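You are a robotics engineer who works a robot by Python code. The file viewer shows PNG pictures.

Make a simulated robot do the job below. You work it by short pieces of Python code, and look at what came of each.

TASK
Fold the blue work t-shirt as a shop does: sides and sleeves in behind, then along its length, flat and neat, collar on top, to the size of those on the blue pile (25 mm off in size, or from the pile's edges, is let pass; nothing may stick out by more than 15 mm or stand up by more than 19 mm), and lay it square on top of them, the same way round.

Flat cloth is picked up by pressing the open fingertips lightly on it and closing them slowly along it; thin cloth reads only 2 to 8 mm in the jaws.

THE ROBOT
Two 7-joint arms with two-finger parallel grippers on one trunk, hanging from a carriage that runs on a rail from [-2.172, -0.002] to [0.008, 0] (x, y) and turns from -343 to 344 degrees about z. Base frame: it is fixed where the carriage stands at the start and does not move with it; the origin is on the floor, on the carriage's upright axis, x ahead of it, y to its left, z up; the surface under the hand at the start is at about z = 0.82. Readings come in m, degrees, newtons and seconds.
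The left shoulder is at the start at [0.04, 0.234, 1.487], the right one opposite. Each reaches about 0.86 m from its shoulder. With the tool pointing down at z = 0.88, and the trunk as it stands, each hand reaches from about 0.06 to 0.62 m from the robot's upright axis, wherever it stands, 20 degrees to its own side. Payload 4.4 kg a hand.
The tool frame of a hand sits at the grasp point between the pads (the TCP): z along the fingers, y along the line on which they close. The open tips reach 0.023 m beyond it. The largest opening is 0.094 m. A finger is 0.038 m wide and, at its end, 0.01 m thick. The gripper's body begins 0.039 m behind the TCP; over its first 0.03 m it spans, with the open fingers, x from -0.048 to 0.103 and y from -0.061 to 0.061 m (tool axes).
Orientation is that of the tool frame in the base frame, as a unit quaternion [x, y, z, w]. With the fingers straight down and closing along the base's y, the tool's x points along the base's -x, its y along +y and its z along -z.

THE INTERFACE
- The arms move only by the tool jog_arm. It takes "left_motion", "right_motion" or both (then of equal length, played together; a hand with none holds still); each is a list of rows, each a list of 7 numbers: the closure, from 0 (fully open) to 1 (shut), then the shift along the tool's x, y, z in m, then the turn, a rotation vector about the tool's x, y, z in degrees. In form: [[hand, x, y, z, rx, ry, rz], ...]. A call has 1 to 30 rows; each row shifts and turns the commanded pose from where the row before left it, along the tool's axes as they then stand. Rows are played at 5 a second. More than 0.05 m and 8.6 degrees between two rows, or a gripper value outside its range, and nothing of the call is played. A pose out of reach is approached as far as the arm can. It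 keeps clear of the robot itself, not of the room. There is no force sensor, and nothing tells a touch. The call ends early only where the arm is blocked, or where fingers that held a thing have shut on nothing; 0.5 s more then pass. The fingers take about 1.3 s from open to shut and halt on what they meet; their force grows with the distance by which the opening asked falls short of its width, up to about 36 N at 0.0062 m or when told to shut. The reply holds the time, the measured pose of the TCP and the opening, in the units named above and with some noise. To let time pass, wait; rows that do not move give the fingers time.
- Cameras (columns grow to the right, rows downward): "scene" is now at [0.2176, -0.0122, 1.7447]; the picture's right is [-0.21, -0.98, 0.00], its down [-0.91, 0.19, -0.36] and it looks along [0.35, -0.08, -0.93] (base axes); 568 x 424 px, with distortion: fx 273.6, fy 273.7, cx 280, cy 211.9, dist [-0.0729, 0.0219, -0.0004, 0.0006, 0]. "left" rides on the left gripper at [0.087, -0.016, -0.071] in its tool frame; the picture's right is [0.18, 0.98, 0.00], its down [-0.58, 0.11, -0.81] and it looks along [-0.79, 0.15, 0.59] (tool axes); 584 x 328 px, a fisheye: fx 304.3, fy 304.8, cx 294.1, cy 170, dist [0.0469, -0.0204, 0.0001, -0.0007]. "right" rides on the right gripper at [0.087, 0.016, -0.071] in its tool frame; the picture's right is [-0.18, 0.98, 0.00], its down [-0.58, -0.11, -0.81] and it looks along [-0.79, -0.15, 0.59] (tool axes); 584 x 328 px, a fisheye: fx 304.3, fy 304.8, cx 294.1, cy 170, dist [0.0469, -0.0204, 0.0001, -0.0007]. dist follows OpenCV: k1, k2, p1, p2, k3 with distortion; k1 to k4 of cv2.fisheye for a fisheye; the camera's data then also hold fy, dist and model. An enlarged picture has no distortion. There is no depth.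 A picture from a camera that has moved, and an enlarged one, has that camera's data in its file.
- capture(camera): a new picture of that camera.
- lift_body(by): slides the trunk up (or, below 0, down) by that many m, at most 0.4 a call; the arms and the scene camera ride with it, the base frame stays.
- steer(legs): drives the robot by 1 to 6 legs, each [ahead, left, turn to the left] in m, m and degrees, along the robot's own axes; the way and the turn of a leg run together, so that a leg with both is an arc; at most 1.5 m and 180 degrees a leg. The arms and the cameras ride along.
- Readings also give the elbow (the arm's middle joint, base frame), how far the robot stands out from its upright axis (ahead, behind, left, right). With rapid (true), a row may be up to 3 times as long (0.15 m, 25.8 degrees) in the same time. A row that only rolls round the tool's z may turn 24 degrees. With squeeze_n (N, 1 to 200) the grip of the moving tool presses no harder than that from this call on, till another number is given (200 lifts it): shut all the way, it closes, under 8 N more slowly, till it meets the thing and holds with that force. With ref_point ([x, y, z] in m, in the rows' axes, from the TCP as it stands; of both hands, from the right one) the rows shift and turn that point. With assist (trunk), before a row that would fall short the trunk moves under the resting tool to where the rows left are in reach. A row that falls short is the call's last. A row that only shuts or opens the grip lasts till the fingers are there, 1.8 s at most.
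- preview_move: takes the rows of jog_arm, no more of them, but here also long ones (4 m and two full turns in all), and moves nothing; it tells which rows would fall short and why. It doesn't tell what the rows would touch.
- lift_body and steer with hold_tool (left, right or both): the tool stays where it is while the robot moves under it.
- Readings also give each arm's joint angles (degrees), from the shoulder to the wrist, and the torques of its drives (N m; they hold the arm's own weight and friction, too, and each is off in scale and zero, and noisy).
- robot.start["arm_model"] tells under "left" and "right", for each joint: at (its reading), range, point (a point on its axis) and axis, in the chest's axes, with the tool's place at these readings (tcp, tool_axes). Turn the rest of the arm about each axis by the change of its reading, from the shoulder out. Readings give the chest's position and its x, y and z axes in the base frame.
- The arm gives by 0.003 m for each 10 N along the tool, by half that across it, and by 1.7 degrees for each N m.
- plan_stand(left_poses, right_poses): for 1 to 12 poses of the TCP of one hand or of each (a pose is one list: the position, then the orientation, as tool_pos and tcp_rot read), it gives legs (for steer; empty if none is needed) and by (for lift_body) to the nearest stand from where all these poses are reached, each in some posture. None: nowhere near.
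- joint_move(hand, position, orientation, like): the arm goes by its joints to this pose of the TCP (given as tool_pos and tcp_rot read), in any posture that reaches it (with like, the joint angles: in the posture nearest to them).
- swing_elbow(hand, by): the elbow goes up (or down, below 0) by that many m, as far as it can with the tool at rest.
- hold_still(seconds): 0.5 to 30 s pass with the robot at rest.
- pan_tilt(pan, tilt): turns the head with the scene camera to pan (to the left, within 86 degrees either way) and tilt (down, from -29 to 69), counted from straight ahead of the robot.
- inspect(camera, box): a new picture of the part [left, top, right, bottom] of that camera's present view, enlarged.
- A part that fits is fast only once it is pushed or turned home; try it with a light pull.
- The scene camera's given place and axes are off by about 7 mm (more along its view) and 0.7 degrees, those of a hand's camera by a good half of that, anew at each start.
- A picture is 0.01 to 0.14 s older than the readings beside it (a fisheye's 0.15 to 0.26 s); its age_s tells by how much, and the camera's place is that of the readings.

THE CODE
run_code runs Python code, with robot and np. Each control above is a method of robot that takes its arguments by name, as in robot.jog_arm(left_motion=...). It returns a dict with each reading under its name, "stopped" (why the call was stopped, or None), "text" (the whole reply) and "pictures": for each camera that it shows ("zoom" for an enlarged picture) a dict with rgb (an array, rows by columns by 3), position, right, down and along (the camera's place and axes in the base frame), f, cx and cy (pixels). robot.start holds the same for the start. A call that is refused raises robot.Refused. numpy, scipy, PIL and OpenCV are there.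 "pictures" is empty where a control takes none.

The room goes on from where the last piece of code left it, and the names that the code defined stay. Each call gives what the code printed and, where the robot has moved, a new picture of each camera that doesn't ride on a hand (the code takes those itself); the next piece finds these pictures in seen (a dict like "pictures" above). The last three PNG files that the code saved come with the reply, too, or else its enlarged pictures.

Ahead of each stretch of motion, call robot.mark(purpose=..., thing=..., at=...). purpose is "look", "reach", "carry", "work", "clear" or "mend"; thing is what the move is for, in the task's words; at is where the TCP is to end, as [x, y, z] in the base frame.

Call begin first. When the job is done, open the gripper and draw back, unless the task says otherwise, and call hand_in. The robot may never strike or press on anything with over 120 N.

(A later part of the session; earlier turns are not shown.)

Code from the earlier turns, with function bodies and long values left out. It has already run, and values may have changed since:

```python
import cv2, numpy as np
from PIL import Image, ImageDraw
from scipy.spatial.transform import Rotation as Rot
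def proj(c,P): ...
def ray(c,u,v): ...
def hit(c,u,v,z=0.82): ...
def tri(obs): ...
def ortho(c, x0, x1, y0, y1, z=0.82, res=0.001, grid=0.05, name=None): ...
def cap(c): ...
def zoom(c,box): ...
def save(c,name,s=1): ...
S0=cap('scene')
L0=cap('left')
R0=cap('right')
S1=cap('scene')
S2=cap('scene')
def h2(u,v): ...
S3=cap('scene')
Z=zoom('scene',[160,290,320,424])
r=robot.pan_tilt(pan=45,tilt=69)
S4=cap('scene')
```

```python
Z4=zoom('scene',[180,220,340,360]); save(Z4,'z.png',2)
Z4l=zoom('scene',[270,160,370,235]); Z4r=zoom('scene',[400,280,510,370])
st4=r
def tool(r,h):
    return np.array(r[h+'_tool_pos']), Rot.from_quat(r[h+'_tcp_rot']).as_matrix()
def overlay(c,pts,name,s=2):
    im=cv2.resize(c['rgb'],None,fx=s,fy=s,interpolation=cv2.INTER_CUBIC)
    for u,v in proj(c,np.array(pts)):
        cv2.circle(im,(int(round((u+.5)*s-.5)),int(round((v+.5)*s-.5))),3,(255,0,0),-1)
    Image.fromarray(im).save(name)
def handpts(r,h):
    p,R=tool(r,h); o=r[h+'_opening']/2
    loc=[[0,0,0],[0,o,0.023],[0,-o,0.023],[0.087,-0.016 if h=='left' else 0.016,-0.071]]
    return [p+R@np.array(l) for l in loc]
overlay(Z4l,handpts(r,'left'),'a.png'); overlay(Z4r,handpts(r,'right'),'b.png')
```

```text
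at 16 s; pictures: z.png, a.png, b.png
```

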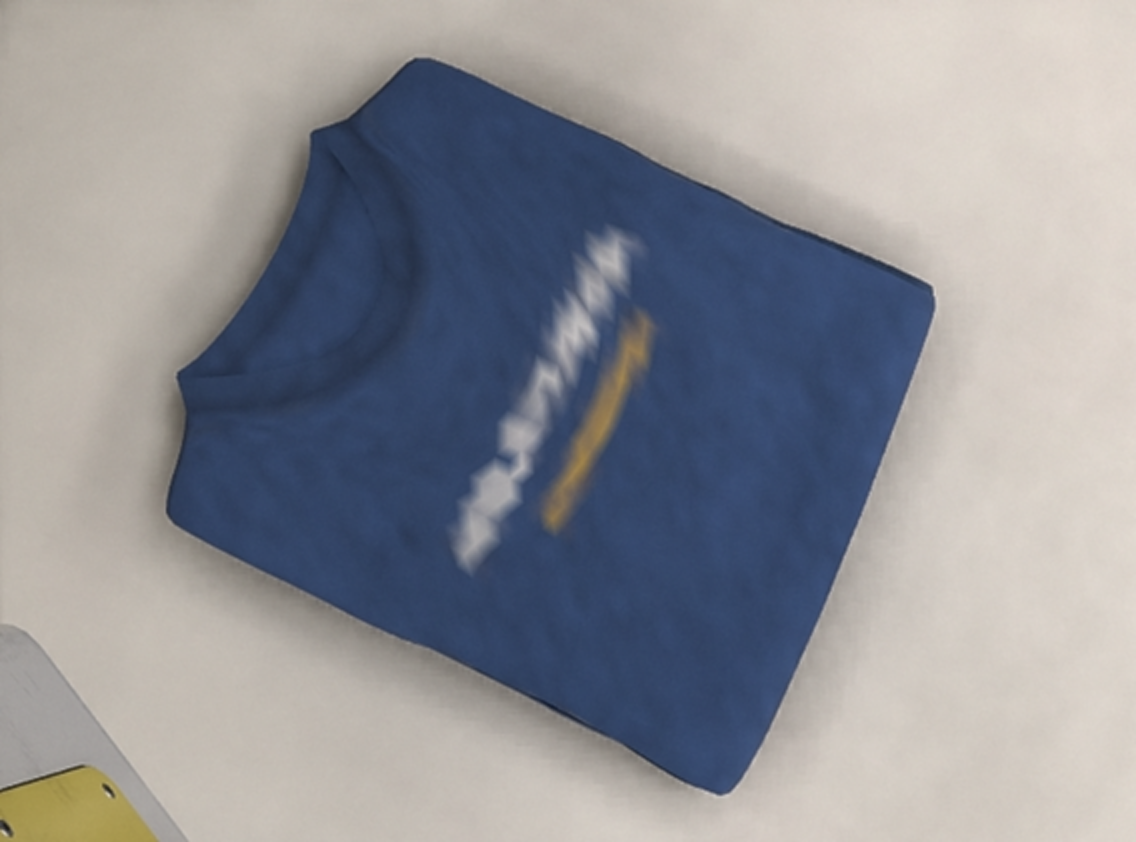

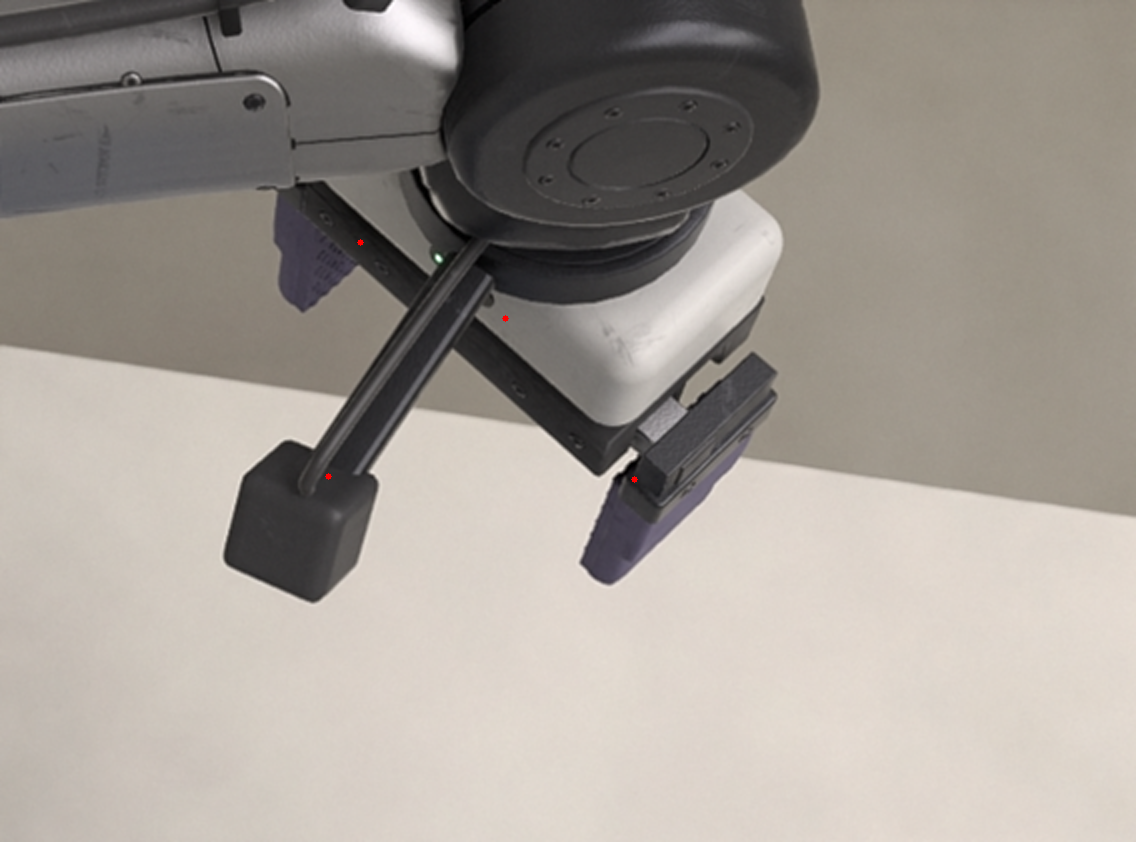

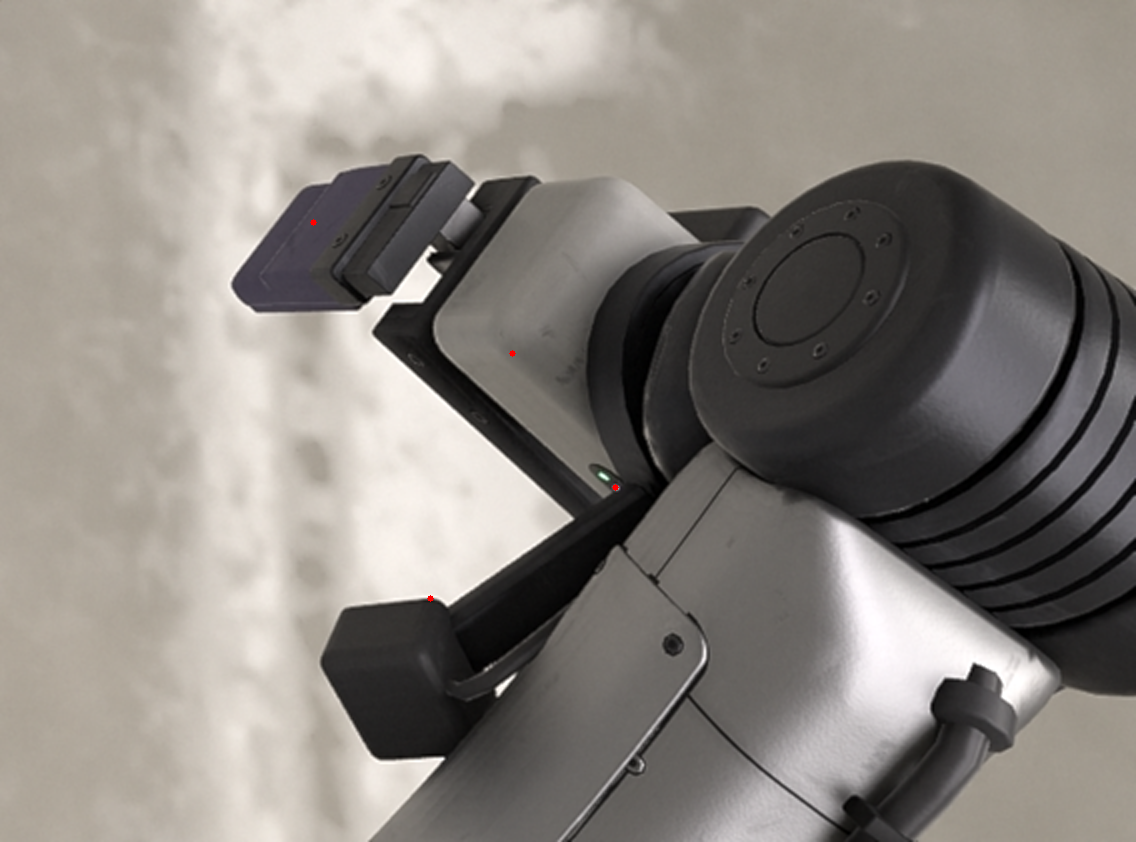

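```python
robot.mark(purpose='reach',thing='blue work t-shirt',at=[0.797,-0.032,0.843])
r=robot.steer(legs=[[0,0,-69.5]])
r=robot.pan_tilt(pan=-62,tilt=69)
print(r['text'])
st5=r
S5=cap('scene'); save(S5,'s5.png',2)
print({k:v for k,v in S5.items() if k!='rgb'})
ortho(S5,-0.1,1.0,-0.45,0.45,z=0.82,name='o.png',res=0.0012)
```

```text
t: 21.8
left_tool_pos: [-0.064, 0.5429, 1.0686]
left_tcp_rot: [-0.602, 0.798, 0.0, 0.0]
left_opening: 0.094
left_joint angles: [32.0, 29.2, -43.9, 92.3, 42.2, -97.2, 39.0]
left_joint torques: [14.66, 3.94, 6.54, 5.51, 0.06, -0.06, -0.05]
left_elbow: [-0.318, 0.338, 1.213]
right_tool_pos: [0.3639, 0.3908, 1.083]
right_tcp_rot: [-0.602, 0.798, 0.0, 0.0]
right_opening: 0.094
right_joint angles: [15.4, 7.2, -5.6, 100.2, 9.2, -114.8, 7.4]
right_joint torques: [13.96, 1.52, 1.49, 7.44, 0.01, -0.07, -0.25]
right_elbow: [0.314, 0.086, 1.137]
trunk travel left (down, up): [-0.624, 0.146]
robot x, y, heading: [0.0044, 0.0001, 74.0]
stands out: [0.56, 0.09, 0.48, 0.34]
chest position: [-0.0, 0.0001, 1.4871]
chest axes: [[0.2736, 0.9618, 0.0], [-0.9618, 0.2736, 0.0], [0.0, 0.0, 1.0]]
head pan, tilt: [-61.9, 68.7]
{'position': array([0.1013, 0.1665, 1.7447]), 'right': array([ 0.2111, -0.9775,  0.    ]), 'down': array([-0.9109, -0.1967, -0.3628]), 'along': array([ 0.3546,  0.0766, -0.9319]), 'f': 273.6, 'cx': 280.0, 'cy': 211.9, 'fy': 273.7, 'dist': array([-0.0729,  0.0219, -0.0004,  0.0006,  0.    ]), 'model': 'radial', 'age_s': 0.032}
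at 22 s; pictures: scene, s5.png, o.png
```

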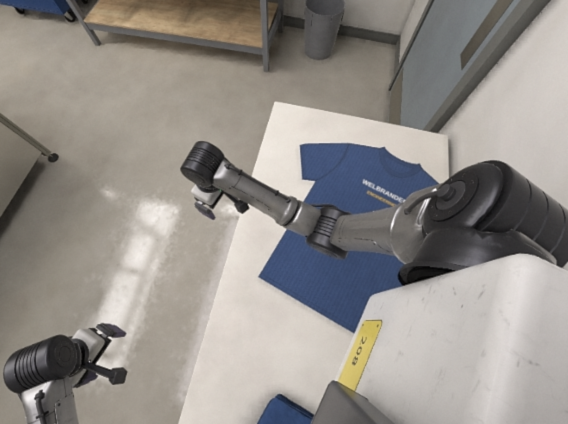

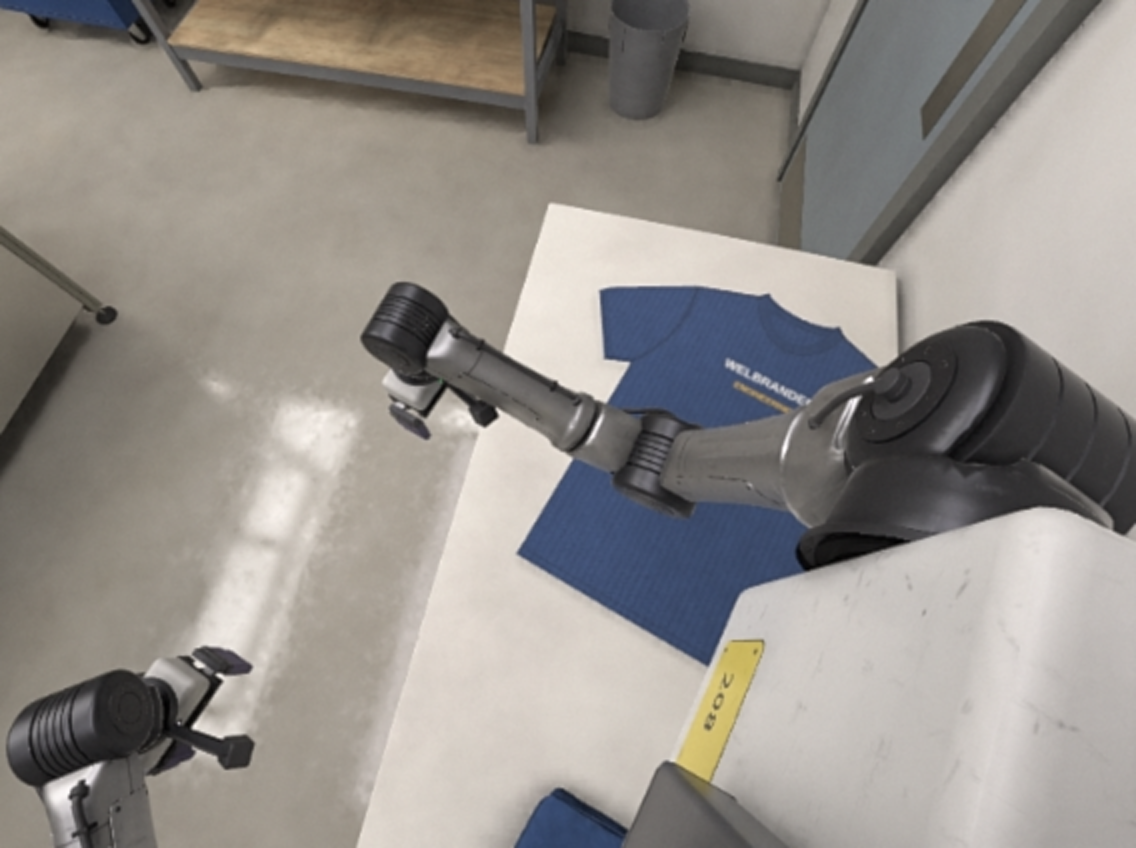

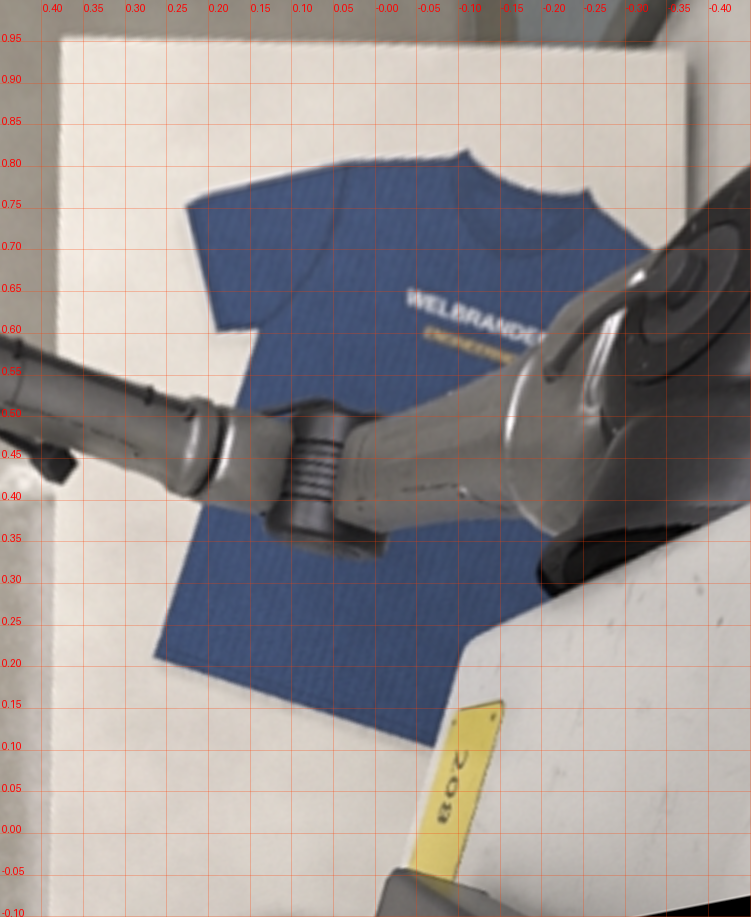

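```python
from scipy.ndimage import map_coordinates, gaussian_filter
from scipy.optimize import least_squares
def edgepts(c,A,B,n=25,w=7,kind='blue',thr=None):
    im=c['rgb'].astype(float)
    g=gaussian_filter(im[...,0] if kind=='blue' else im.mean(2),0.6)
    out=[]
    A=np.array(A,float);B=np.array(B,float)
    for t in np.linspace(0.08,0.92,n):
        P=A+(B-A)*t; uv=proj(c,P); uv2=proj(c,P+(B-A)*0.01)
        if uv[0]<w+2 or uv[1]<w+2 or uv[0]>im.shape[1]-w-3 or uv[1]>im.shape[0]-w-3: continue
        d=uv2-uv; d/=np.linalg.norm(d); nn=np.array([-d[1],d[0]])
        s=np.arange(-w,w+.01,0.25); q=uv+s[:,None]*nn
        pr=np.mean([map_coordinates(g,[q[:,1]+k*d[1],q[:,0]+k*d[0]],order=3) for k in(-1,0,1)],0)
        gr=np.abs(np.gradient(pr)); i=gr.argmax()
        if i<5 or i>len(s)-6: continue
        ww=gr[i-4:i+5]; s0=(ww*s[i-4:i+5]).sum()/ww.sum()
        e=uv+s0*nn
        c1=np.array([map_coordinates(im[...,k],[[e[1]+2.5*nn[1]],[e[0]+2.5*nn[0]]],order=1)[0] for k in range(3)])
        c2=np.array([map_coordinates(im[...,k],[[e[1]-2.5*nn[1]],[e[0]-2.5*nn[0]]],order=1)[0] for k in range(3)])
        if c1.sum()>c2.sum(): c1,c2=c2,c1
        if c2.mean()<150: continue
        if kind=='blue' and not c1[2]-c1[0]>25: continue
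        if kind=='table' and not (100<c1.mean()<c2.mean()-20 and c1[0]>c1[2]+5): continue
        out.append(e)
    return np.array(out)
lines={'tl':([-0.6,0.378],[0.95,0.378],'table',0),'tf':([0.958,0.37],[0.955,-0.25],'table',0),'tn':([-0.62,0.37],[-0.625,-0.1],'table',0),
'hem':([0.215,0.265],[0.07,-0.205],'blue',0),'sl':([0.215,0.265],[0.61,0.135],'blue',0),'sr':([0.07,-0.205],[0.43,-0.32],'blue',0),
'slo':([0.607,0.187],[0.758,0.226],'blue',0),'slt':([0.768,0.21],[0.81,0.04],'blue',0),'shl':([0.812,0.03],[0.816,-0.10],'blue',0),'shr':([0.762,-0.27],[0.70,-0.345],'blue',0)}
views=[(S0,0),(S1,0),(S2,0),(S3,0),(S4,0),(S5,0),(L0,1),(R0,2)]
data=[]
for vi,(c,ci) in enumerate(views):
    for k,(A,B,kind,zi) in lines.items():
        n=int(np.clip(np.linalg.norm(np.subtract(A,B))/0.02,8,40))
        e=edgepts(c,A+[0.82],B+[0.82],n=n,kind=kind,w=9 if ci==0 else 14)
        if len(e)>=3:
            Rm=np.stack([c['right'],c['down'],c['along']],1)
            data.append((vi,k,np.array([np.linalg.solve(Rm,ray(c,*p)) for p in e])))
print([(a,b,len(c)) for a,b,c in data])
keys=list(lines)
def corr(c,x):
    Rm=np.stack([c['right'],c['down'],c['along']],1); R2=Rm@Rot.from_rotvec(np.radians(x[:3])).as_matrix()
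    d=dict(c); d['right'],d['down'],d['along']=R2.T; d['position']=c['position']+Rm@x[3:6]; return d
def res(x,split=False):
    out=[]; z=0.82+x[18]
    for vi,k,rays in data:
        c,ci=views[vi]; c=corr(c,x[6*ci:6*ci+6]); Rm=np.stack([c['right'],c['down'],c['along']],1)
        zz=z+(0.002 if lines[k][2]=='blue' else 0)
        D=rays@Rm.T; P=c['position']+D*((zz-c['position'][2])/D[:,2])[:,None]
        A,B=map(np.array,lines[k][:2]); d=(B-A)/np.linalg.norm(B-A); nn=np.array([-d[1],d[0]]); j=19+2*keys.index(k)
        out.append(((P[:,:2]-A)@nn-x[j]-x[j+1]*((P[:,:2]-(A+B)/2)@d))/0.0015)
    if split: return out
    pr=[x[0:3]/0.5,x[3:6]/np.array([.005,.005,.008]),x[6:9]/0.3,x[9:12]/0.003,x[12:15]/0.3,x[15:18]/0.003,[x[18]/0.004]]
    return np.concatenate(out+[np.concatenate(pr)*2])
sol=least_squares(res,np.zeros(19+2*len(keys)),loss='soft_l1',x_scale='jac')
x=sol.x; np.set_printoptions(precision=4,suppress=True,linewidth=160)
print(x[:18].reshape(3,6),'z',0.82+x[18])
for (vi,k,_),o in zip(data,res(x,True)): print(vi,k,len(o),'%.1f %.1f'%(np.median(o)*1.5,np.std(o)*1.5),end=' | ')
print(); print({k:x[19+2*i:21+2*i] for i,k in enumerate(keys)})
CAL={'scene':x[:6].copy(),'left':x[6:12].copy(),'right':x[12:18].copy()}
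```

```text
[(0, 'tl', 17), (0, 'tf', 30), (0, 'hem', 24), (0, 'sl', 20), (0, 'sr', 18), (0, 'slo', 6), (0, 'slt', 8), (0, 'shl', 8), (0, 'shr', 8), (1, 'tl', 19), (1, 'tf', 29), (1, 'hem', 23), (1, 'sl', 20), (1, 'slt', 8), (1, 'shl', 8), (2, 'tf', 8), (2, 'hem', 15), (2, 'sl', 3), (2, 'sr', 18), (2, 'shr', 4), (3, 'tl', 12), (4, 'tl', 16), (4, 'tn', 15), (5, 'tl', 26), (5, 'tf', 26), (5, 'hem', 18), (5, 'sl', 13), (5, 'slo', 8), (5, 'slt', 8), (5, 'shl', 8), (5, 'shr', 7), (6, 'tl', 10), (6, 'tf', 8), (6, 'slo', 8), (6, 'slt', 7), (7, 'slt', 8), (7, 'shr', 8)]
[[ 0.4547  0.4362 -0.9152 -0.0022  0.0016  0.0029]
 [-0.0027  0.0276  0.044   0.0009  0.0002  0.0003]
 [-0.2349  0.1235  0.2861  0.0013  0.0041 -0.0003]] z 0.8182605932307543
0 tl 17 -0.3 0.5 | 0 tf 30 0.2 0.4 | 0 hem 24 -0.2 0.3 | 0 sl 20 0.2 0.3 | 0 sr 18 0.0 0.3 | 0 slo 6 0.2 0.3 | 0 slt 8 0.0 0.2 | 0 shl 8 -0.1 0.7 | 0 shr 8 0.4 0.3 | 1 tl 19 0.3 1.9 | 1 tf 29 -0.0 0.2 | 1 hem 23 0.1 0.2 | 1 sl 20 0.0 0.2 | 1 slt 8 0.2 0.3 | 1 shl 8 0.1 0.2 | 2 tf 8 0.0 0.2 | 2 hem 15 0.0 0.3 | 2 sl 3 0.0 0.1 | 2 sr 18 -0.1 0.2 | 2 shr 4 -18.4 21.5 | 3 tl 12 0.1 0.3 | 4 tl 16 -0.1 0.4 | 4 tn 15 0.1 1.2 | 5 tl 26 0.1 0.2 | 5 tf 26 -0.2 0.4 | 5 hem 18 0.1 0.2 | 5 sl 13 -0.1 0.1 | 5 slo 8 0.1 0.3 | 5 slt 8 0.2 0.3 | 5 shl 8 -0.2 0.5 | 5 shr 7 0.1 0.4 | 6 tl 10 0.2 0.2 | 6 tf 8 -0.0 0.6 | 6 slo 8 -0.2 0.1 | 6 slt 7 -0.2 0.6 | 7 slt 8 -0.2 0.7 | 7 shr 8 0.1 0.2 | 
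{'tl': array([0.002, 0.001]), 'tf': array([0.0112, 0.0057]), 'tn': array([-0.0087,  0.0109]), 'hem': array([0.0049, 0.0003]), 'sl': array([-0.0001,  0.018 ]), 'sr': array([-0.007 ,  0.0145]), 'slo': array([0.0004, 0.0083]), 'slt': array([0.0089, 0.0133]), 'shl': array([0.0117, 0.0225]), 'shr': array([0.0099, 0.0205])}
at 22 s; pictures: none, as the robot has not moved
```

```python
ZT=0.819
def cap(c):
    raw=robot.capture(camera=c)['pictures'][c]; d=corr(raw,CAL[c]); d['raw']=raw; return d
def zoom(c,box):
    raw=robot.inspect(camera=c,box=[int(b) for b in box])['pictures']['zoom']; d=corr(raw,CAL[c]); d['raw']=raw; return d
C=[corr(c,CAL['scene']) for c in (S0,S1,S2,S3,S4,S5)]
def fitline(k):
    A,B=map(np.array,lines[k][:2]); d=(B-A)/np.linalg.norm(B-A); nn=np.array([-d[1],d[0]]); j=19+2*keys.index(k)
    return (A+B)/2+nn*x[j], (d+nn*x[j+1])/np.hypot(1,x[j+1])
def inter(a,b):
    t=np.linalg.solve(np.stack([a[1],-b[1]],1),b[0]-a[0]); return a[0]+t[0]*a[1]
HL=inter(fitline('hem'),fitline('sl')); HR=inter(fitline('hem'),fitline('sr'))
print('hem',HL,HR,np.linalg.norm(HL-HR))
for k in ['sl','sr','hem','tl','tf']: print(k,fitline(k),np.degrees(np.arctan2(*fitline(k)[1][::-1])))
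u0=fitline('sl')[1]+fitline('sr')[1]; u0/=np.linalg.norm(u0); n0=np.array([-u0[1],u0[0]]); H0=(HL+HR)/2
print('axis',u0,np.degrees(np.arctan2(u0[1],u0[0])),H0)
def orthoF(c,O,u,s0,s1,t0,t1,z=0.821,res=0.001,grid=0.05,name=None,marks=None):
    # picture up = +u, left = +n
    u=np.array(u);n=np.array([-u[1],u[0]])
    ss=np.arange(s1,s0,-res); ts=np.arange(t1,t0,-res)
    Sg,Tg=np.meshgrid(ss,ts,indexing='ij')
    P=np.stack([O[0]+Sg*u[0]+Tg*n[0],O[1]+Sg*u[1]+Tg*n[1],np.full_like(Sg,z)],-1)
    uv=proj(c,P).astype(np.float32)
    im=cv2.remap(c['rgb'],uv[...,0],uv[...,1],cv2.INTER_CUBIC)
    I=Image.fromarray(im); d=ImageDraw.Draw(I,'RGBA')
    if grid:
        for g in np.arange(np.ceil(s0/grid)*grid,s1,grid):
            r=(s1-g)/res; d.line([(0,r),(I.width,r)],fill=(255,60,0,60)); d.text((2,r-10),'%.2f'%g,fill=(255,0,0))
        for g in np.arange(np.ceil(t0/grid)*grid,t1,grid):
            r=(t1-g)/res; d.line([(r,0),(r,I.height)],fill=(255,60,0,60)); d.text((r+1,2),'%.2f'%g,fill=(255,0,0))
    if marks is not None:
        for poly in marks:
            q=[((t1-b)/res,(s1-a)/res) for a,b in poly]
            if len(q)==1: d.ellipse([q[0][0]-3,q[0][1]-3,q[0][0]+3,q[0][1]+3],fill=(0,255,0,255))
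            else: d.line(q,fill=(0,255,0,200))
    if name: I.save(name)
    return im
orthoF(C[0],H0,u0,-0.05,0.78,-0.42,0.42,name='o.png')
Z4c=corr(Z4,CAL['scene'])
print('sign',tri([(C[0],*h2(963,286)),(C[2],*h2(363,262))]),tri([(C[0],*h2(897,344)),(C[2],*h2(389,328))]))
print('table R',hit(C[0],*h2(655,235),z=ZT),hit(C[5],*h2(896,270),z=ZT),'wall/floor',hit(C[0],*h2(531,68),z=0),hit(C[5],*h2(797,88),z=0),hit(C[3],*h2(345,465),z=0),hit(C[4],*h2(474,305),z=0))
Z3c=corr(Z,CAL['scene'])
print('pile corner',tri([(Z3c,*h2(752,230)),(Z4c,*h2(933,290))]))
print('logo',tri([(Z3c,*h2(410,638)),(Z4c,*h2(555,532))]),tri([(Z3c,*h2(460,355)),(Z4c,*h2(640,312))]))
Z5=zoom('scene',[240,370,330,424]); save(Z5,'z.png',2)
```

```text
hem [0.2185 0.2599] [ 0.0719 -0.2158] 0.4977873215107087
sl (array([0.4125, 0.1999]), array([ 0.9554, -0.2955])) -17.185970126267645
sr (array([ 0.2479, -0.2692]), array([ 0.9569, -0.2904])) -16.883096514683224
hem (array([0.1472, 0.0286]), array([-0.2945, -0.9557])) -107.12568445092629
tl (array([0.175, 0.38 ]), array([1.   , 0.001])) 0.05914209400623956
tf (array([0.9677, 0.0599]), array([ 0.0008, -1.    ])) -89.95326691367279
axis [ 0.9561 -0.2929] -17.034533320475433 [0.1452 0.0221]
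sign (array([ 0.4145, -0.394 ,  1.3825]), [array([ 0.1, -0.2]), array([0.1, 0.2])]) (array([ 0.4139, -0.3924,  1.2881]), [array([ 0.1, -0.2]), array([0.1, 0.1])])
table R [ 0.9632 -0.3762  0.819 ] [ 0.9696 -0.3792  0.819 ] wall/floor [ 2.7232 -0.387   0.    ] [ 2.7313 -0.4157  0.    ] [-1.4924 -0.4164  0.    ] [-1.2975 -0.4024  0.    ]
pile corner (array([-0.3613,  0.2043,  0.8519]), [array([-0.1,  0.1]), array([ 0.1, -0.1])])
logo (array([-0.2026,  0.0233,  0.8858]), [array([ 0.7, -0.8]), array([-0.8,  0.5])]) (array([-0.3202,  0.0473,  0.8728]), [array([-0.4,  0.4]), array([ 0.4, -0.2])])
at 22 s; pictures: o.png, z.png
```

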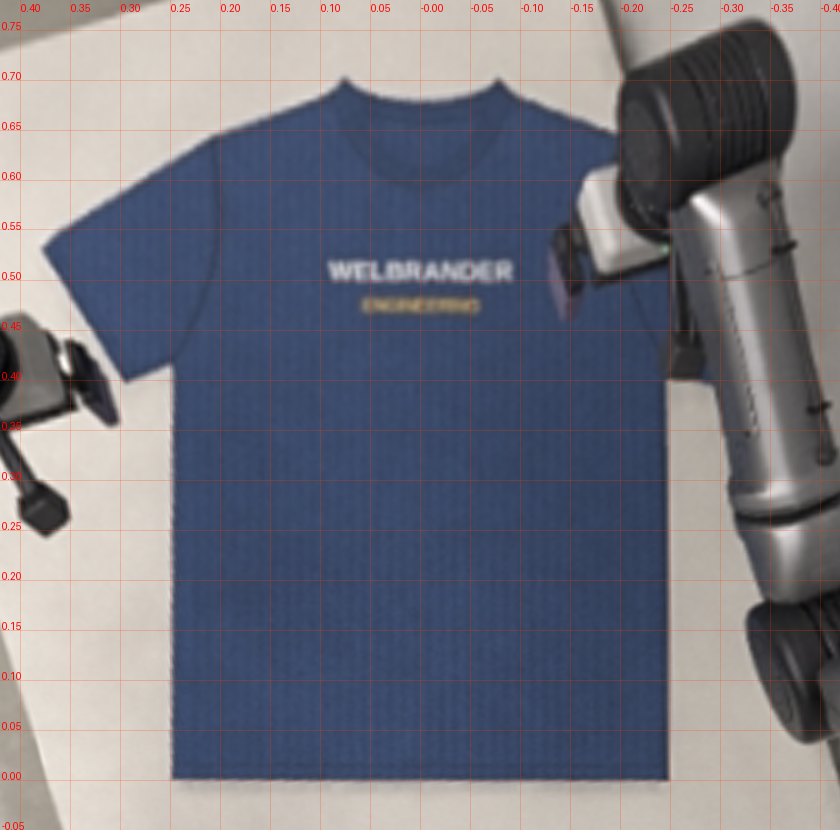

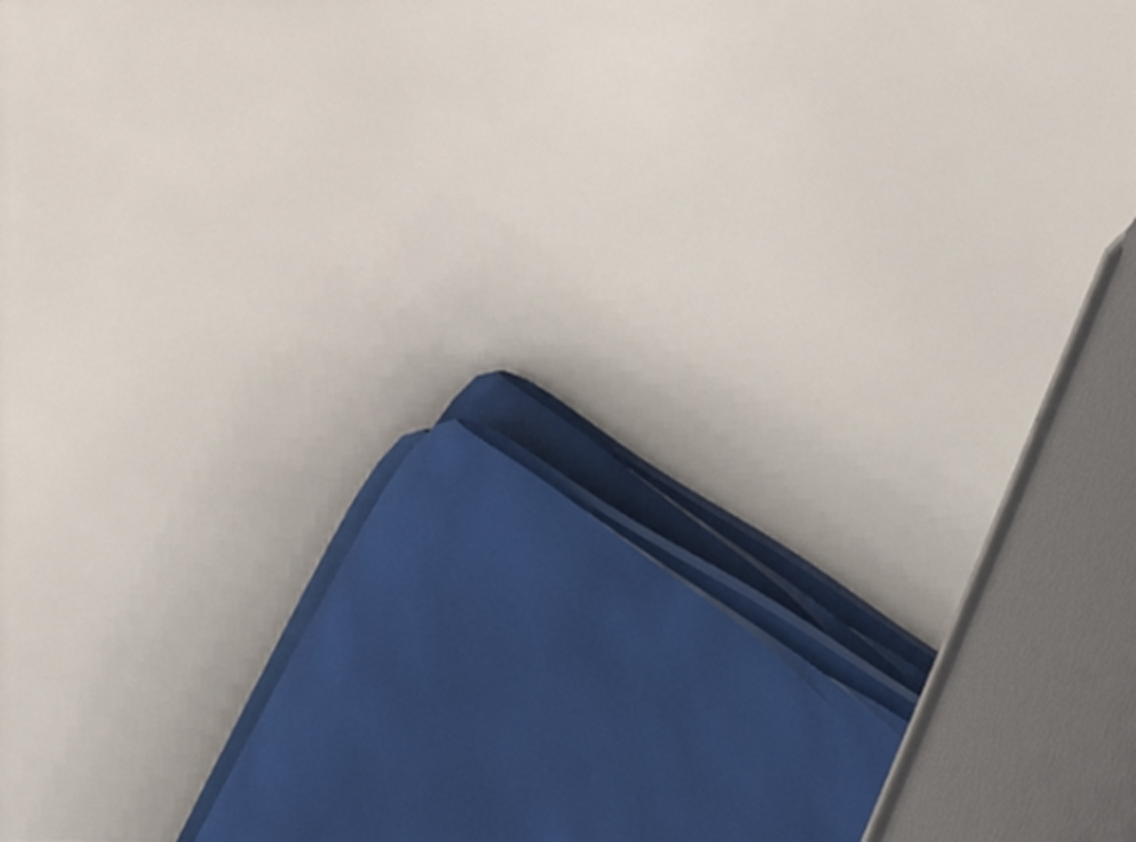

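```python
Z5c=Z5
print('corner',tri([(Z5c,*h2(456,420)),(Z4c,*h2(730,793))]))
for zz in (0.865,):
    pc=[hit(Z4c,*h2(*p),z=zz) for p in [(420,55),(937,288),(732,800),(163,517),(312,132),(177,374)]]
    print(np.array(pc)); print([np.linalg.norm(pc[i]-pc[(i+1)%4]) for i in range(4)])
AM=robot.start['arm_model']
def fk(h,q):
    m=AM[h]; R=np.eye(3); t=np.zeros(3); pts=[];axs=[]
    for i in range(7):
        a=np.array(m['axis'][i]); p=np.array(m['point'][i])
        pts.append(R@p+t); axs.append(R@a)
        Ri=Rot.from_rotvec(a/np.linalg.norm(a)*np.radians(q[i]-m['at'][i])).as_matrix()
        t=R@(p-Ri@p)+t; R=R@Ri
    return R@np.array(m['tcp'])+t, R@np.array(m['tool_axes']).T, np.array(pts), np.array(axs)
print(fk('left',[0,0,0,0,0,0,0])[:3]); print(fk('right',[0,0,0,0,0,0,0])[:3])
def Rdown(yaw,tilt=(0,0,0)):
    # tool pointing down, tool x (camera side) toward compass angle yaw; tilt: world rotation vector in degrees
    a=np.radians(yaw); xx=np.array([np.cos(a),np.sin(a),0]); zz=np.array([0,0,-1.]); R=np.stack([xx,np.cross(zz,xx),zz],1)
    return Rot.from_rotvec(np.radians(tilt)).as_matrix()@R
def rows_from(p,R,poses):
    rows=[]
    for g,p2,R2 in poses:
        rows.append([float(g)]+list(map(float,R.T@(np.array(p2)-p)))+list(map(float,np.degrees(Rot.from_matrix(R.T@R2).as_rotvec()))))
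        p,R=np.array(p2),R2
    return rows
p,R=tool(st5,'right')
pv=robot.preview_move(right_motion=rows_from(p,R,[(0,[0.797,-0.032,0.843],Rdown(-17))]))
print(pv)
```

```text
corner (array([-0.0993,  0.1261,  0.8747]), [array([-7.4,  0.8]), array([-3.3,  0.6])])
[[-0.4444 -0.1032  0.865 ]
 [-0.36    0.2045  0.865 ]
 [-0.0965  0.1311  0.865 ]
 [-0.1783 -0.1784  0.865 ]
 [-0.39   -0.1531  0.865 ]
 [-0.249  -0.1911  0.865 ]]
[np.float64(0.31900638978897217), np.float64(0.2735599647324404), np.float64(0.3200861670662834), np.float64(0.2765313764303725)]
(array([ 0.04  ,  0.2345, -0.862 ]), array([[-1.    ,  0.0001, -0.0001],
       [ 0.0001,  1.    ,  0.    ],
       [ 0.0001,  0.    , -1.    ]]), array([[ 0.04  ,  0.1614,  0.    ],
       [ 0.04  ,  0.2344,  0.    ],
       [ 0.04  ,  0.2343, -0.1123],
       [ 0.0712,  0.2344, -0.3745],
       [ 0.04  ,  0.2344, -0.4787],
       [ 0.0399,  0.2344, -0.7   ],
       [ 0.04  ,  0.2344, -0.755 ]]))
(array([ 0.0401, -0.2343, -0.862 ]), array([[-1.    ,  0.0001,  0.0002],
       [ 0.0001,  1.    ,  0.0001],
       [-0.0002,  0.0001, -1.    ]]), array([[ 0.04  , -0.1614,  0.    ],
       [ 0.04  , -0.2343,  0.    ],
       [ 0.04  , -0.2344, -0.1123],
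       [ 0.0713, -0.2344, -0.3745],
       [ 0.04  , -0.2344, -0.4787],
       [ 0.0401, -0.2343, -0.7   ],
       [ 0.0402, -0.2343, -0.755 ]]))
{'stopped': None, 'text': 'right hand would fall short: row 1 (row 1: the arm is stretched; short by 0.051 m and 7.0 degrees; the last pose is in reach with the trunk moved by -0.15 m; with assist the robot looks for a place from which the rows are in reach)', 'right hand would fall short': 'row 1 (row 1: the arm is stretched; short by 0.051 m and 7.0 degrees; the last pose is in reach with the trunk moved by -0.15 m; with assist the robot looks for a place from which the rows are in reach)', 'pictures': {}}
at 22 s; pictures: scene
```

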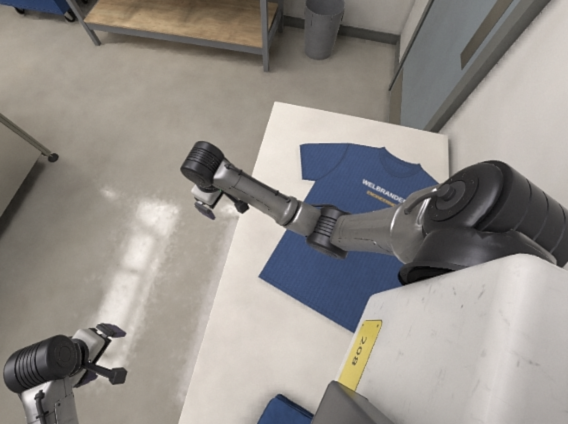

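```python
from scipy.spatial.transform import Slerp
def chest(r): return np.array(r['chest position']), np.array(r['chest axes']).T
def ik(h,p,R,q0,cp,cR,elb=None,we=0.05):
    pl=cR.T@(np.array(p)-cp); Rl=cR.T@R; rg=np.array(AM[h]['range'])
    def f(q):
        a,b,pts,_=fk(h,q)
        e=[(a-pl)*100,Rot.from_matrix(Rl.T@b).as_rotvec()*20,(q-q0)*0.001]
        if elb is not None: e.append((pts[3]-cR.T@(np.array(elb)-cp))*we*10)
        return np.concatenate(e)
    s=least_squares(f,np.clip(q0,rg[:,0]+1.01,rg[:,1]-1.01),bounds=(rg[:,0]+1,rg[:,1]-1))
    a,b,pts,_=fk(h,s.x)
    return s.x,np.linalg.norm(a-pl),pts@cR.T+cp
def Rz(a): return Rot.from_euler('z',a,degrees=True).as_matrix()
AW=-16.0; uW=np.array([np.cos(np.radians(AW)),np.sin(np.radians(AW)),0]); nW=np.array([-uW[1],uW[0],0])
def W(s,t,h): return s*uW+t*nW+np.array([0,0,ZT+h])
def toW(p): p=np.array(p,float); return np.array([p[:2]@uW[:2],p[:2]@nW[:2]]+([p[2]-ZT] if len(p)>2 else []))
FW=0.141
A0=np.r_[H0+u0*0.024+n0*FW,ZT+0.023]; B0=np.r_[H0+u0*0.642+n0*FW,ZT+0.023]
print(A0,B0,toW(A0),toW(B0))
SP=0.618
key=[(toW(A0)[0],toW(A0)[1],0.023,0),(0.13,0.26,0.15,10),(0.08,0.38,0.36,30),(0.02,0.52,0.54,45),(0.004,0.56,0.54,45),(0.004,0.42,0.47,45),(0.004,0.28,0.33,45),(0.004,0.15,0.19,42),(0.004,0.06,0.09,38),(0.004,-0.01,0.03,35)]
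for dz in (1.377,):
  cp=np.array([0,0,dz]); cR=Rz(74.1)
  for h,ds,yaw in (('left',0,164),('right',SP,-16)):
    q=np.array(st5[h+'_joint angles'])
    for s,t,hh,tl in key:
        q,e,pts=ik(h,W(s+ds,t,hh),Rdown(yaw,uW*tl),q,cp,cR)
        print(h,(round(s,2),round(t,2),hh),np.round(q),round(e,4),'elbow',pts[3].round(2),'wrist',pts[5].round(2))
```

```text
[0.2095 0.1499 0.842 ] [ 0.8003 -0.0312  0.842 ] [0.16   0.2018 0.023 ] [0.7779 0.1906 0.023 ]
left (np.float64(0.16), np.float64(0.2), 0.023) [ 26.  -6. -93.  83.  26. -88.   2.] 0.0 elbow [-0.1   0.24  1.04] wrist [0.21 0.15 1.  ]
left (0.13, 0.26, 0.15) [  35.   -2.  -88.  104.   26. -105.    5.] 0.0 elbow [-0.11  0.3   1.07] wrist [0.19 0.19 1.13]
left (0.08, 0.38, 0.36) [  69.    3.  -83.  119.   43. -114.   12.] 0.0 elbow [-0.11  0.44  1.24] wrist [0.16 0.27 1.32]
left (0.02, 0.52, 0.54) [  87.   13.  -71.  110.   46. -108.   -9.] 0.0 elbow [-0.17  0.48  1.37] wrist [0.13 0.38 1.47]
left (0.0, 0.56, 0.54) [  87.   15.  -71.  104.   46. -102.  -14.] 0.0 elbow [-0.18  0.48  1.37] wrist [0.13 0.43 1.47]
left (0.0, 0.42, 0.47) [  85.   15.  -80.  129.   46. -114.   10.] 0.0 elbow [-0.18  0.48  1.35] wrist [0.09 0.29 1.4 ]
left (0.0, 0.28, 0.33) [  88.   -2. -115.  142.   44. -114.   55.] 0.0 elbow [-0.07  0.45  1.35] wrist [0.05 0.16 1.26]
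left (0.0, 0.15, 0.19) [  70.  -22. -141.  133.   38. -114.   79.] 0.0051 elbow [0.02 0.36 1.24] wrist [0.02 0.05 1.13]
left (0.0, 0.06, 0.09) [  44.  -13. -146.  117.   18. -114.   65.] 0.0108 elbow [-0.05  0.3   1.1 ] wrist [ 0.   -0.02  1.04]
left (0.0, -0.01, 0.03) [  16.    3. -134.  104.  -17. -114.   38.] 0.0 elbow [-0.19  0.18  1.01] wrist [-0.02 -0.1   0.98]
right (np.float64(0.16), np.float64(0.2), 0.023) [  -6.   48.   26.   40.   50.  -69. -144.] 0.0 elbow [ 0.52 -0.1   1.14] wrist [ 0.8  -0.02  1.  ]
right (0.13, 0.26, 0.15) [ -17.   47.   40.   73.   53.  -84. -130.] 0.0 elbow [ 0.5  -0.15  1.14] wrist [0.78 0.02 1.13]
right (0.08, 0.38, 0.36) [  -5.   54.   43.   92.   62.  -92. -112.] 0.0 elbow [ 0.54 -0.11  1.17] wrist [0.75 0.1  1.32]
right (0.02, 0.52, 0.54) [  40.   56.   15.   87.   56.  -96. -101.] 0.0 elbow [0.58 0.03 1.24] wrist [0.72 0.21 1.47]
right (0.0, 0.56, 0.54) [  47.   53.    8.   82.   52.  -94. -101.] 0.0 elbow [0.58 0.07 1.25] wrist [0.72 0.26 1.47]
right (0.0, 0.42, 0.47) [  18.   44.   43.  107.   52. -105. -106.] 0.0 elbow [ 0.53 -0.01  1.14] wrist [0.68 0.12 1.4 ]
right (0.0, 0.28, 0.33) [  -5.   25.   67.  117.   56. -102. -125.] 0.0 elbow [ 0.41 -0.09  1.05] wrist [ 0.64 -0.01  1.26]
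right (0.0, 0.15, 0.19) [ -18.   10.   77.  109.   60.  -93. -149.] 0.0 elbow [ 0.3  -0.15  1.03] wrist [ 0.61 -0.13  1.13]
right (0.0, 0.06, 0.09) [ -23.    5.   80.   95.   61.  -86. -167.] 0.0 elbow [ 0.26 -0.18  1.03] wrist [ 0.59 -0.21  1.04]
right (0.0, -0.01, 0.03) [ -50.   15.   53.   82.   90.  -54. -171.] 0.0005 elbow [ 0.28 -0.31  1.13] wrist [ 0.57 -0.27  0.98]
at 22 s; pictures: none, as the robot has not moved
```

```python
import time
def ikfast(h,pl,Rl,q0,iters=40):
    q=np.array(q0,float)
    for _ in range(iters):
        a,b,pts,ax=fk(h,q); e=np.r_[pl-a,Rot.from_matrix(Rl@b.T).as_rotvec()]
        if np.abs(e).max()<1e-4: return q,pts,J0 if False else None
        J=np.vstack([np.cross(ax,a-pts).T,ax.T]); dq=J.T@np.linalg.solve(J@J.T+1e-4*np.eye(6),e)
        q+=np.degrees(dq*min(1,0.4/np.abs(dq).max()))
    return None,None,None
def selfmotion(h,p,R,cp,cR,q0,n=70):
    pl=cR.T@(np.array(p)-cp); Rl=cR.T@R; rg=np.array(AM[h]['range'])
    q,pts,_=ikfast(h,pl,Rl,q0,80)
    if q is None: return []
    out=[]
    for sg in (1,-1):
        qq=q.copy(); prev=None
        for i in range(n//2):
            a,b,pts,ax=fk(h,qq); J=np.vstack([np.cross(ax,a-pts).T,ax.T]); v=np.linalg.svd(J)[2][-1]
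            if prev is None: v=v*sg
            elif v@prev<0: v=-v
            prev=v; qq,pts,_=ikfast(h,pl,Rl,qq+v*8)
            if qq is None: break
            m=np.minimum(qq-rg[:,0],rg[:,1]-qq)
            out.append((m.min(),int(m.argmin())+1,qq.copy(),cR@pts[3]+cp))
    return out
def best(h,p,R,cp,cR,q0):
    o=selfmotion(h,p,R,cp,cR,q0)
    return max(o,key=lambda a:a[0]) if o else None
t0=time.time()
for hd,dz in ((74,1.377),(74,1.46),(50,1.377),(50,1.46)):
  cp=np.array([0,0,dz]); cR=Rz(hd); print('---',hd,dz)
  for h,ds,yaw in (('left',0,164),('right',SP,-16)):
    q=np.array(st5[h+'_joint angles'])
    for s,t,hh,tl in key[0:1]+key[4:]:
        b=best(h,W(s+ds,t,hh),Rdown(yaw,uW*tl),cp,cR,q)
        if b is None: print(h,t,'none'); continue
        q=b[2]; print(h,(round(t,2),hh),'margin %.0f j%d'%b[:2],np.round(q),b[3].round(2))
print(time.time()-t0)
```

```text
--- 74 1.377
left (np.float64(0.2), 0.023) margin 17 j2 [ 21.  -6. -88.  83.  21. -90.  -3.] [-0.11  0.21  1.03]
left (0.56, 0.54) margin 39 j2 [ 118.   16. -108.  104.   68.  -73.    5.] [-0.19  0.44  1.54]
left (0.42, 0.47) margin 14 j4 [ 142.   -2. -130.  130.   68.  -55.   46.] [-0.11  0.33  1.66]
left (0.28, 0.33) margin 2 j4 [ -13.  -14.  -55.  142.  -51. -100.  -72.] [-0.12  0.01  1.02]
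left (0.15, 0.19) margin 12 j4 [-52.  -7. -48. 132. -61. -57. -56.] [-0.23 -0.18  1.13]
left (0.06, 0.09) margin 27 j4 [-36.  14. -67. 117. -63. -74. -20.] [-0.33 -0.08  1.07]
left (-0.01, 0.03) margin 35 j1 [-31.  17. -77. 104. -62. -78.  -3.] [-0.34 -0.05  1.06]
right (np.float64(0.2), 0.023) margin 35 j7 [  -7.   63.  -18.   40.   91.  -53. -137.] [ 0.56 -0.11  1.2 ]
right (0.56, 0.54) margin 39 j2 [-26. 108.  22.  82. 107. -43. -91.] [ 0.6  -0.05  1.48]
right (0.42, 0.47) margin 37 j4 [-17.  66.  46. 107.  74. -76. -91.] [ 0.57 -0.14  1.24]
right (0.28, 0.33) margin 27 j4 [ -25.   34.   61.  117.   67.  -83. -114.] [ 0.43 -0.2   1.1 ]
right (0.15, 0.19) margin 30 j7 [ -30.   14.   69.  109.   68.  -81. -142.] [ 0.3  -0.22  1.06]
right (0.06, 0.09) margin 15 j7 [ -49.   16.   55.   95.   83.  -57. -157.] [ 0.29 -0.31  1.13]
right (-0.01, 0.03) margin 0 j7 [ -51.   16.   51.   82.   92.  -52. -172.] [ 0.29 -0.31  1.14]
--- 74 1.46
left (np.float64(0.2), 0.023) margin 14 j2 [ 18.  -9. -87.  65.  18. -76.  -7.] [-0.1   0.19  1.11]
left (0.56, 0.54) margin 37 j4 [ 108.   15. -109.  107.   57.  -75.   10.] [-0.18  0.46  1.57]
left (0.42, 0.47) margin 15 j4 [ 124.   -1. -130.  129.   54.  -68.   51.] [-0.09  0.4   1.65]
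left (0.28, 0.33) margin 10 j4 [-26. -13. -46. 134. -48. -77. -69.] [-0.15 -0.06  1.13]
left (0.15, 0.19) margin 24 j4 [-40.   3. -50. 120. -59. -61. -38.] [-0.27 -0.11  1.16]
left (0.06, 0.09) margin 39 j6 [-22.  16. -76. 102. -56. -76.  -3.] [-0.32 -0.    1.12]
left (-0.01, 0.03) margin 37 j2 [-21.  14. -84.  87. -57. -75.  11.] [-0.31 -0.01  1.11]
right 0.20177952369776583 none
right (0.56, 0.54) margin 59 j4 [ 84.  83. -81.  85.  87. -48. -87.] [ 0.61 -0.05  1.46]
right (0.42, 0.47) margin 38 j4 [  95.  104. -103.  106.   84.  -37.  -86.] [ 0.58 -0.18  1.45]
right (0.28, 0.33) margin 34 j4 [  65.  111. -111.  110.   11.   -1.  -19.] [ 0.55 -0.22  1.5 ]
right (0.15, 0.19) margin 46 j4 [  5.  94. -94.  98.  94.  41. -95.] [ 0.6  -0.13  1.46]
right (0.06, 0.09) margin 55 j1 [-11.  79. -90.  79.  91.  49. -91.] [ 0.58 -0.14  1.36]
right (-0.01, 0.03) margin 48 j3 [-11.  66. -99.  62.  90.  54. -84.] [ 0.54 -0.16  1.29]
--- 50 1.377
left (np.float64(0.2), 0.023) margin 31 j2 [ 37.   8. -99.  95.  36. -82.  30.] [-0.03  0.37  1.08]
left (0.56, 0.54) margin 20 j4 [ 133.   41. -125.  124.   69.  -79.   16.] [-0.18  0.5   1.57]
left (0.42, 0.47) margin -2 j4 [ 152.    7. -147.  146.   67.  -55.   63.] [-0.05  0.35  1.7 ]
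left (0.28, 0.33) margin -8 j4 [ 129.  -31. -139.  152.   63.  -70.  113.] [0.17 0.24 1.55]
left (0.15, 0.19) margin -2 j6 [  68.  -23. -144.  134.   56. -117.  108.] [0.17 0.31 1.23]
left (0.06, 0.09) margin 28 j1 [-38.  10. -64. 115. -67. -86.  -3.] [-0.32  0.04  1.07]
left (-0.01, 0.03) margin 29 j6 [-36.   9. -70.  99. -66. -86.  12.] [-0.31  0.04  1.07]
right 0.20177952369776583 none
right (0.56, 0.54) margin 55 j4 [ 97.  40. -87.  57.  96. -55. -98.] [ 0.57 -0.03  1.42]
right (0.42, 0.47) margin 53 j4 [ 80.  64. -73.  91.  84. -54. -87.] [ 0.57 -0.18  1.35]
right (0.28, 0.33) margin 36 j4 [ 73.  84. -90. 108.  82. -29. -89.] [ 0.53 -0.31  1.36]
right (0.15, 0.19) margin 38 j4 [  46.   90.  -90.  106.   92.   -6. -109.] [ 0.51 -0.34  1.36]
right (0.06, 0.09) margin 49 j4 [ 20.  86. -82.  95.  53.   9. -74.] [ 0.5  -0.34  1.32]
right (-0.01, 0.03) margin 59 j4 [  3.  81. -74.  85.  51.  17. -75.] [ 0.49 -0.34  1.29]
--- 50 1.46
left (np.float64(0.2), 0.023) margin 28 j2 [ 26.   5. -91.  78.  27. -74.  18.] [-0.05  0.31  1.12]
left (0.56, 0.54) margin 17 j4 [ 122.   41. -126.  127.   57.  -79.   24.] [-0.16  0.53  1.6 ]
left (0.42, 0.47) margin -1 j4 [   8.  -23.  -17.  145.  -48. -108.  -88.] [0.01 0.14 1.12]
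left (0.28, 0.33) margin 1 j4 [-39. -19. -33. 143. -56. -70. -63.] [-0.18 -0.06  1.17]
left (0.15, 0.19) margin 22 j4 [-41.   5. -49. 122. -66. -74. -17.] [-0.31  0.01  1.16]
left (0.06, 0.09) margin 33 j2 [-32.  10. -63. 100. -63. -81.   8.] [-0.3   0.06  1.14]
left (-0.01, 0.03) margin 30 j2 [-26.   7. -75.  82. -58. -83.  25.] [-0.27  0.07  1.12]
right 0.20177952369776583 none
right (0.56, 0.54) margin 58 j4 [ 91.  42. -89.  60.  95. -47. -98.] [ 0.57 -0.03  1.46]
right (0.42, 0.47) margin 53 j4 [ 73.  64. -76.  91.  81. -44. -87.] [ 0.57 -0.19  1.41]
right (0.28, 0.33) margin 42 j4 [ 70.  79. -99. 102.  76. -17. -85.] [ 0.54 -0.28  1.42]
right (0.15, 0.19) margin 50 j4 [ 29.  81. -80.  94.  15.   2. -36.] [ 0.52 -0.32  1.38]
right (0.06, 0.09) margin 64 j4 [  1.  73. -61.  80.  22.  11. -51.] [ 0.48 -0.33  1.32]
right (-0.01, 0.03) margin 65 j4 [  6.  68. -78.  67.  41.  22. -67.] [ 0.48 -0.32  1.29]
4.295155763626099
at 22 s; pictures: none, as the robot has not moved
```

```python
robot.mark(purpose='reach',thing='blue work t-shirt',at=list(map(float,B0)))
st=robot.lift_body(by=-0.11)
def show(r):
    for h in('left','right'):
        print(h,'pos',np.round(r[h+'_tool_pos'],4),'W',toW(r[h+'_tool_pos']).round(4),'open',r[h+'_opening'],'elbow',r[h+'_elbow'],'q',r[h+'_joint angles'])
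    print('t',r['t'],'chest',r['chest position'],'head %.1f'%np.degrees(np.arctan2(r['chest axes'][0][1],r['chest axes'][0][0])),'out',r['stands out'],'stopped',r['stopped'])
show(st)
from scipy.interpolate import PchipInterpolator, CubicSpline
from scipy.spatial.transform import RotationSpline
def path(keys,N,ease=True,times=None):
    # keys: [(closure,pos,R)], the first is the present pose; gives N poses
    P=np.array([k[1] for k in keys],float); G=np.array([k[0] for k in keys],float); Rs=Rot.from_matrix([k[2] for k in keys])
    if times is None:
        d=np.maximum(np.linalg.norm(np.diff(P,axis=0),axis=1),np.degrees((Rs[:-1].inv()*Rs[1:]).magnitude())*0.003)+1e-4
        times=np.r_[0,np.cumsum(d)]
    T=np.array(times,float)/times[-1]
    if ease and N>=4:
        k=min(3,N//3); w=np.ones(N); w[:k]=np.arange(1,k+1)/(k+1); w[-k:]=np.minimum(w[-k:],np.arange(k,0,-1)/(k+1))
    else: w=np.ones(N)
    s=np.clip(np.cumsum(w)/w.sum(),0,1)
    pp=PchipInterpolator(T,P)(s); rr=Slerp(T,Rs)(s).as_matrix(); gg=np.interp(s,T,G)
    return [(float(np.clip(g,0,1)),p,R) for g,p,R in zip(gg,pp,rr)]
CMD={}
def sync(r,g=None):
    for h in('left','right'):
        p,R=tool(r,h); CMD[h]=(CMD[h][0] if h in CMD else 0.0,p,R)
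sync(st)
def mkrows(left,right):
    a={}
    for h,ps in(('left',left),('right',right)):
        if ps is not None: a[h+'_motion']=rows_from(CMD[h][1],CMD[h][2],ps)
    return a
def prev(left=None,right=None):
    a=mkrows(left,right)
    for k,v in a.items():
        v=np.array(v); print(k,len(v),'max step %.3f rot %.1f'%(np.linalg.norm(v[:,1:4],axis=1).max(),np.linalg.norm(v[:,4:],axis=1).max()))
    print(robot.preview_move(**a)['text'])
def go(left=None,right=None,quiet=False,**kw):
    global st
    st=robot.jog_arm(**mkrows(left,right),**kw)
    for h,ps in(('left',left),('right',right)):
        if ps is not None:
            CMD[h]=ps[-1]; p,R=tool(st,h)
            print(h,'err mm',((p-ps[-1][1])*1000).round(1),'deg %.1f'%np.degrees(Rot.from_matrix(R.T@ps[-1][2]).magnitude()))
    if not quiet: show(st)
    if st['stopped'] or 'short' in st['text']: print(st['text'])
    return st
def clos(w): return 1-w/0.094
AS=np.degrees(np.arctan2(u0[1],u0[0]))
RL=Rdown(AS+180); up=np.array([0,0,1.])
g0=clos(0.05)
pl=path([CMD['left'],(g0,A0+up*0.09+np.array([-0.03,0.04,0]),RL),(g0,A0+up*0.035,RL)],18)
pr=path([CMD['right'],(g0,B0+up*0.09+np.array([-0.04,0.04,0]),RL),(g0,B0+up*0.035,RL)],18)
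prev(pl+[(g0,A0,RL)],pr+[(g0,B0,RL)])
```

```text
left pos [-0.0638  0.5431  0.959 ] W [-0.211   0.5045  0.14  ] open 0.094 elbow [-0.318, 0.338, 1.103] q [32.0, 29.2, -43.8, 92.3, 42.1, -97.3, 38.9]
right pos [0.3643 0.3911 0.9742] W [0.2424 0.4764 0.1552] open 0.094 elbow [0.313, 0.087, 1.027] q [15.5, 7.1, -5.5, 100.3, 9.1, -114.9, 7.3]
t 23.7 chest [0.0, 0.0002, 1.3772] head 74.1 out [0.56, 0.09, 0.48, 0.34] stopped None
left_motion 19 max step 0.040 rot 7.1
right_motion 19 max step 0.049 rot 6.9
every row is in reach
at 24 s; pictures: scene
```

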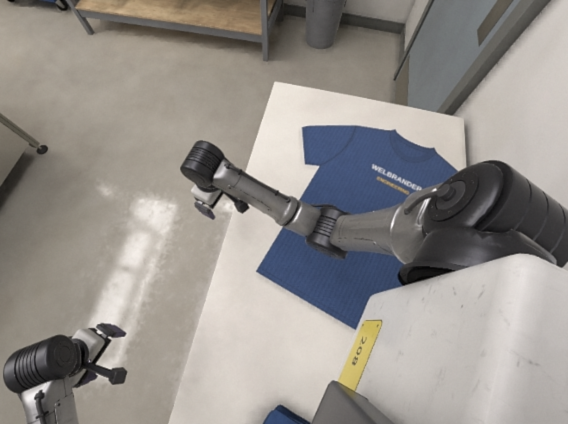

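```python
robot.mark(purpose='reach',thing='blue work t-shirt, side fold line',at=list(map(float,B0)))
go(pl,pr)
print(st['left_joint torques'],st['right_joint torques'])
L1=cap('left'); R1=cap('right'); S6=cap('scene')
def marks_ov(c,pts,name,s=2): overlay(c,pts,name,s)
def shirtpt(s,t,z=0.821): return np.r_[H0+u0*s+n0*t,z]
overlay(L1,[shirtpt(0,0.249),shirtpt(0,0.141),shirtpt(0,0.05),shirtpt(0.024,0.141)]+handpts(st,'left')[1:3],'a.png')
overlay(R1,[shirtpt(0.668,0.14),shirtpt(0.70,0.077),shirtpt(0.643,0.205),shirtpt(0.642,0.141)]+handpts(st,'right')[1:3],'b.png')
```

```text
left err mm [-0.1 -0.7 -0.7] deg 0.3
right err mm [ 0.5 -0.4 -1.5] deg 0.4
left pos [0.2094 0.1492 0.8763] W [0.1602 0.2011 0.0573] open 0.0511 elbow [-0.102, 0.248, 1.049] q [27.6, -5.7, -92.4, 88.8, 27.8, -93.1, 3.3]
right pos [ 0.8008 -0.0316  0.8755] W [0.7785 0.1904 0.0565] open 0.0488 elbow [0.483, -0.073, 1.098] q [1.1, 37.8, 57.3, 50.7, 18.6, -85.0, 26.2]
t 27.7 chest [0.0, -0.0, 1.3772] head 74.1 out [0.28, 0.09, 0.3, 0.83] stopped None
[7.87, -10.89, 4.67, 6.9, -0.04, -0.08, 0.01] [3.69, 19.99, 2.04, 7.53, -0.04, -0.03, -0.23]
at 28 s; pictures: scene, a.png, b.png
```

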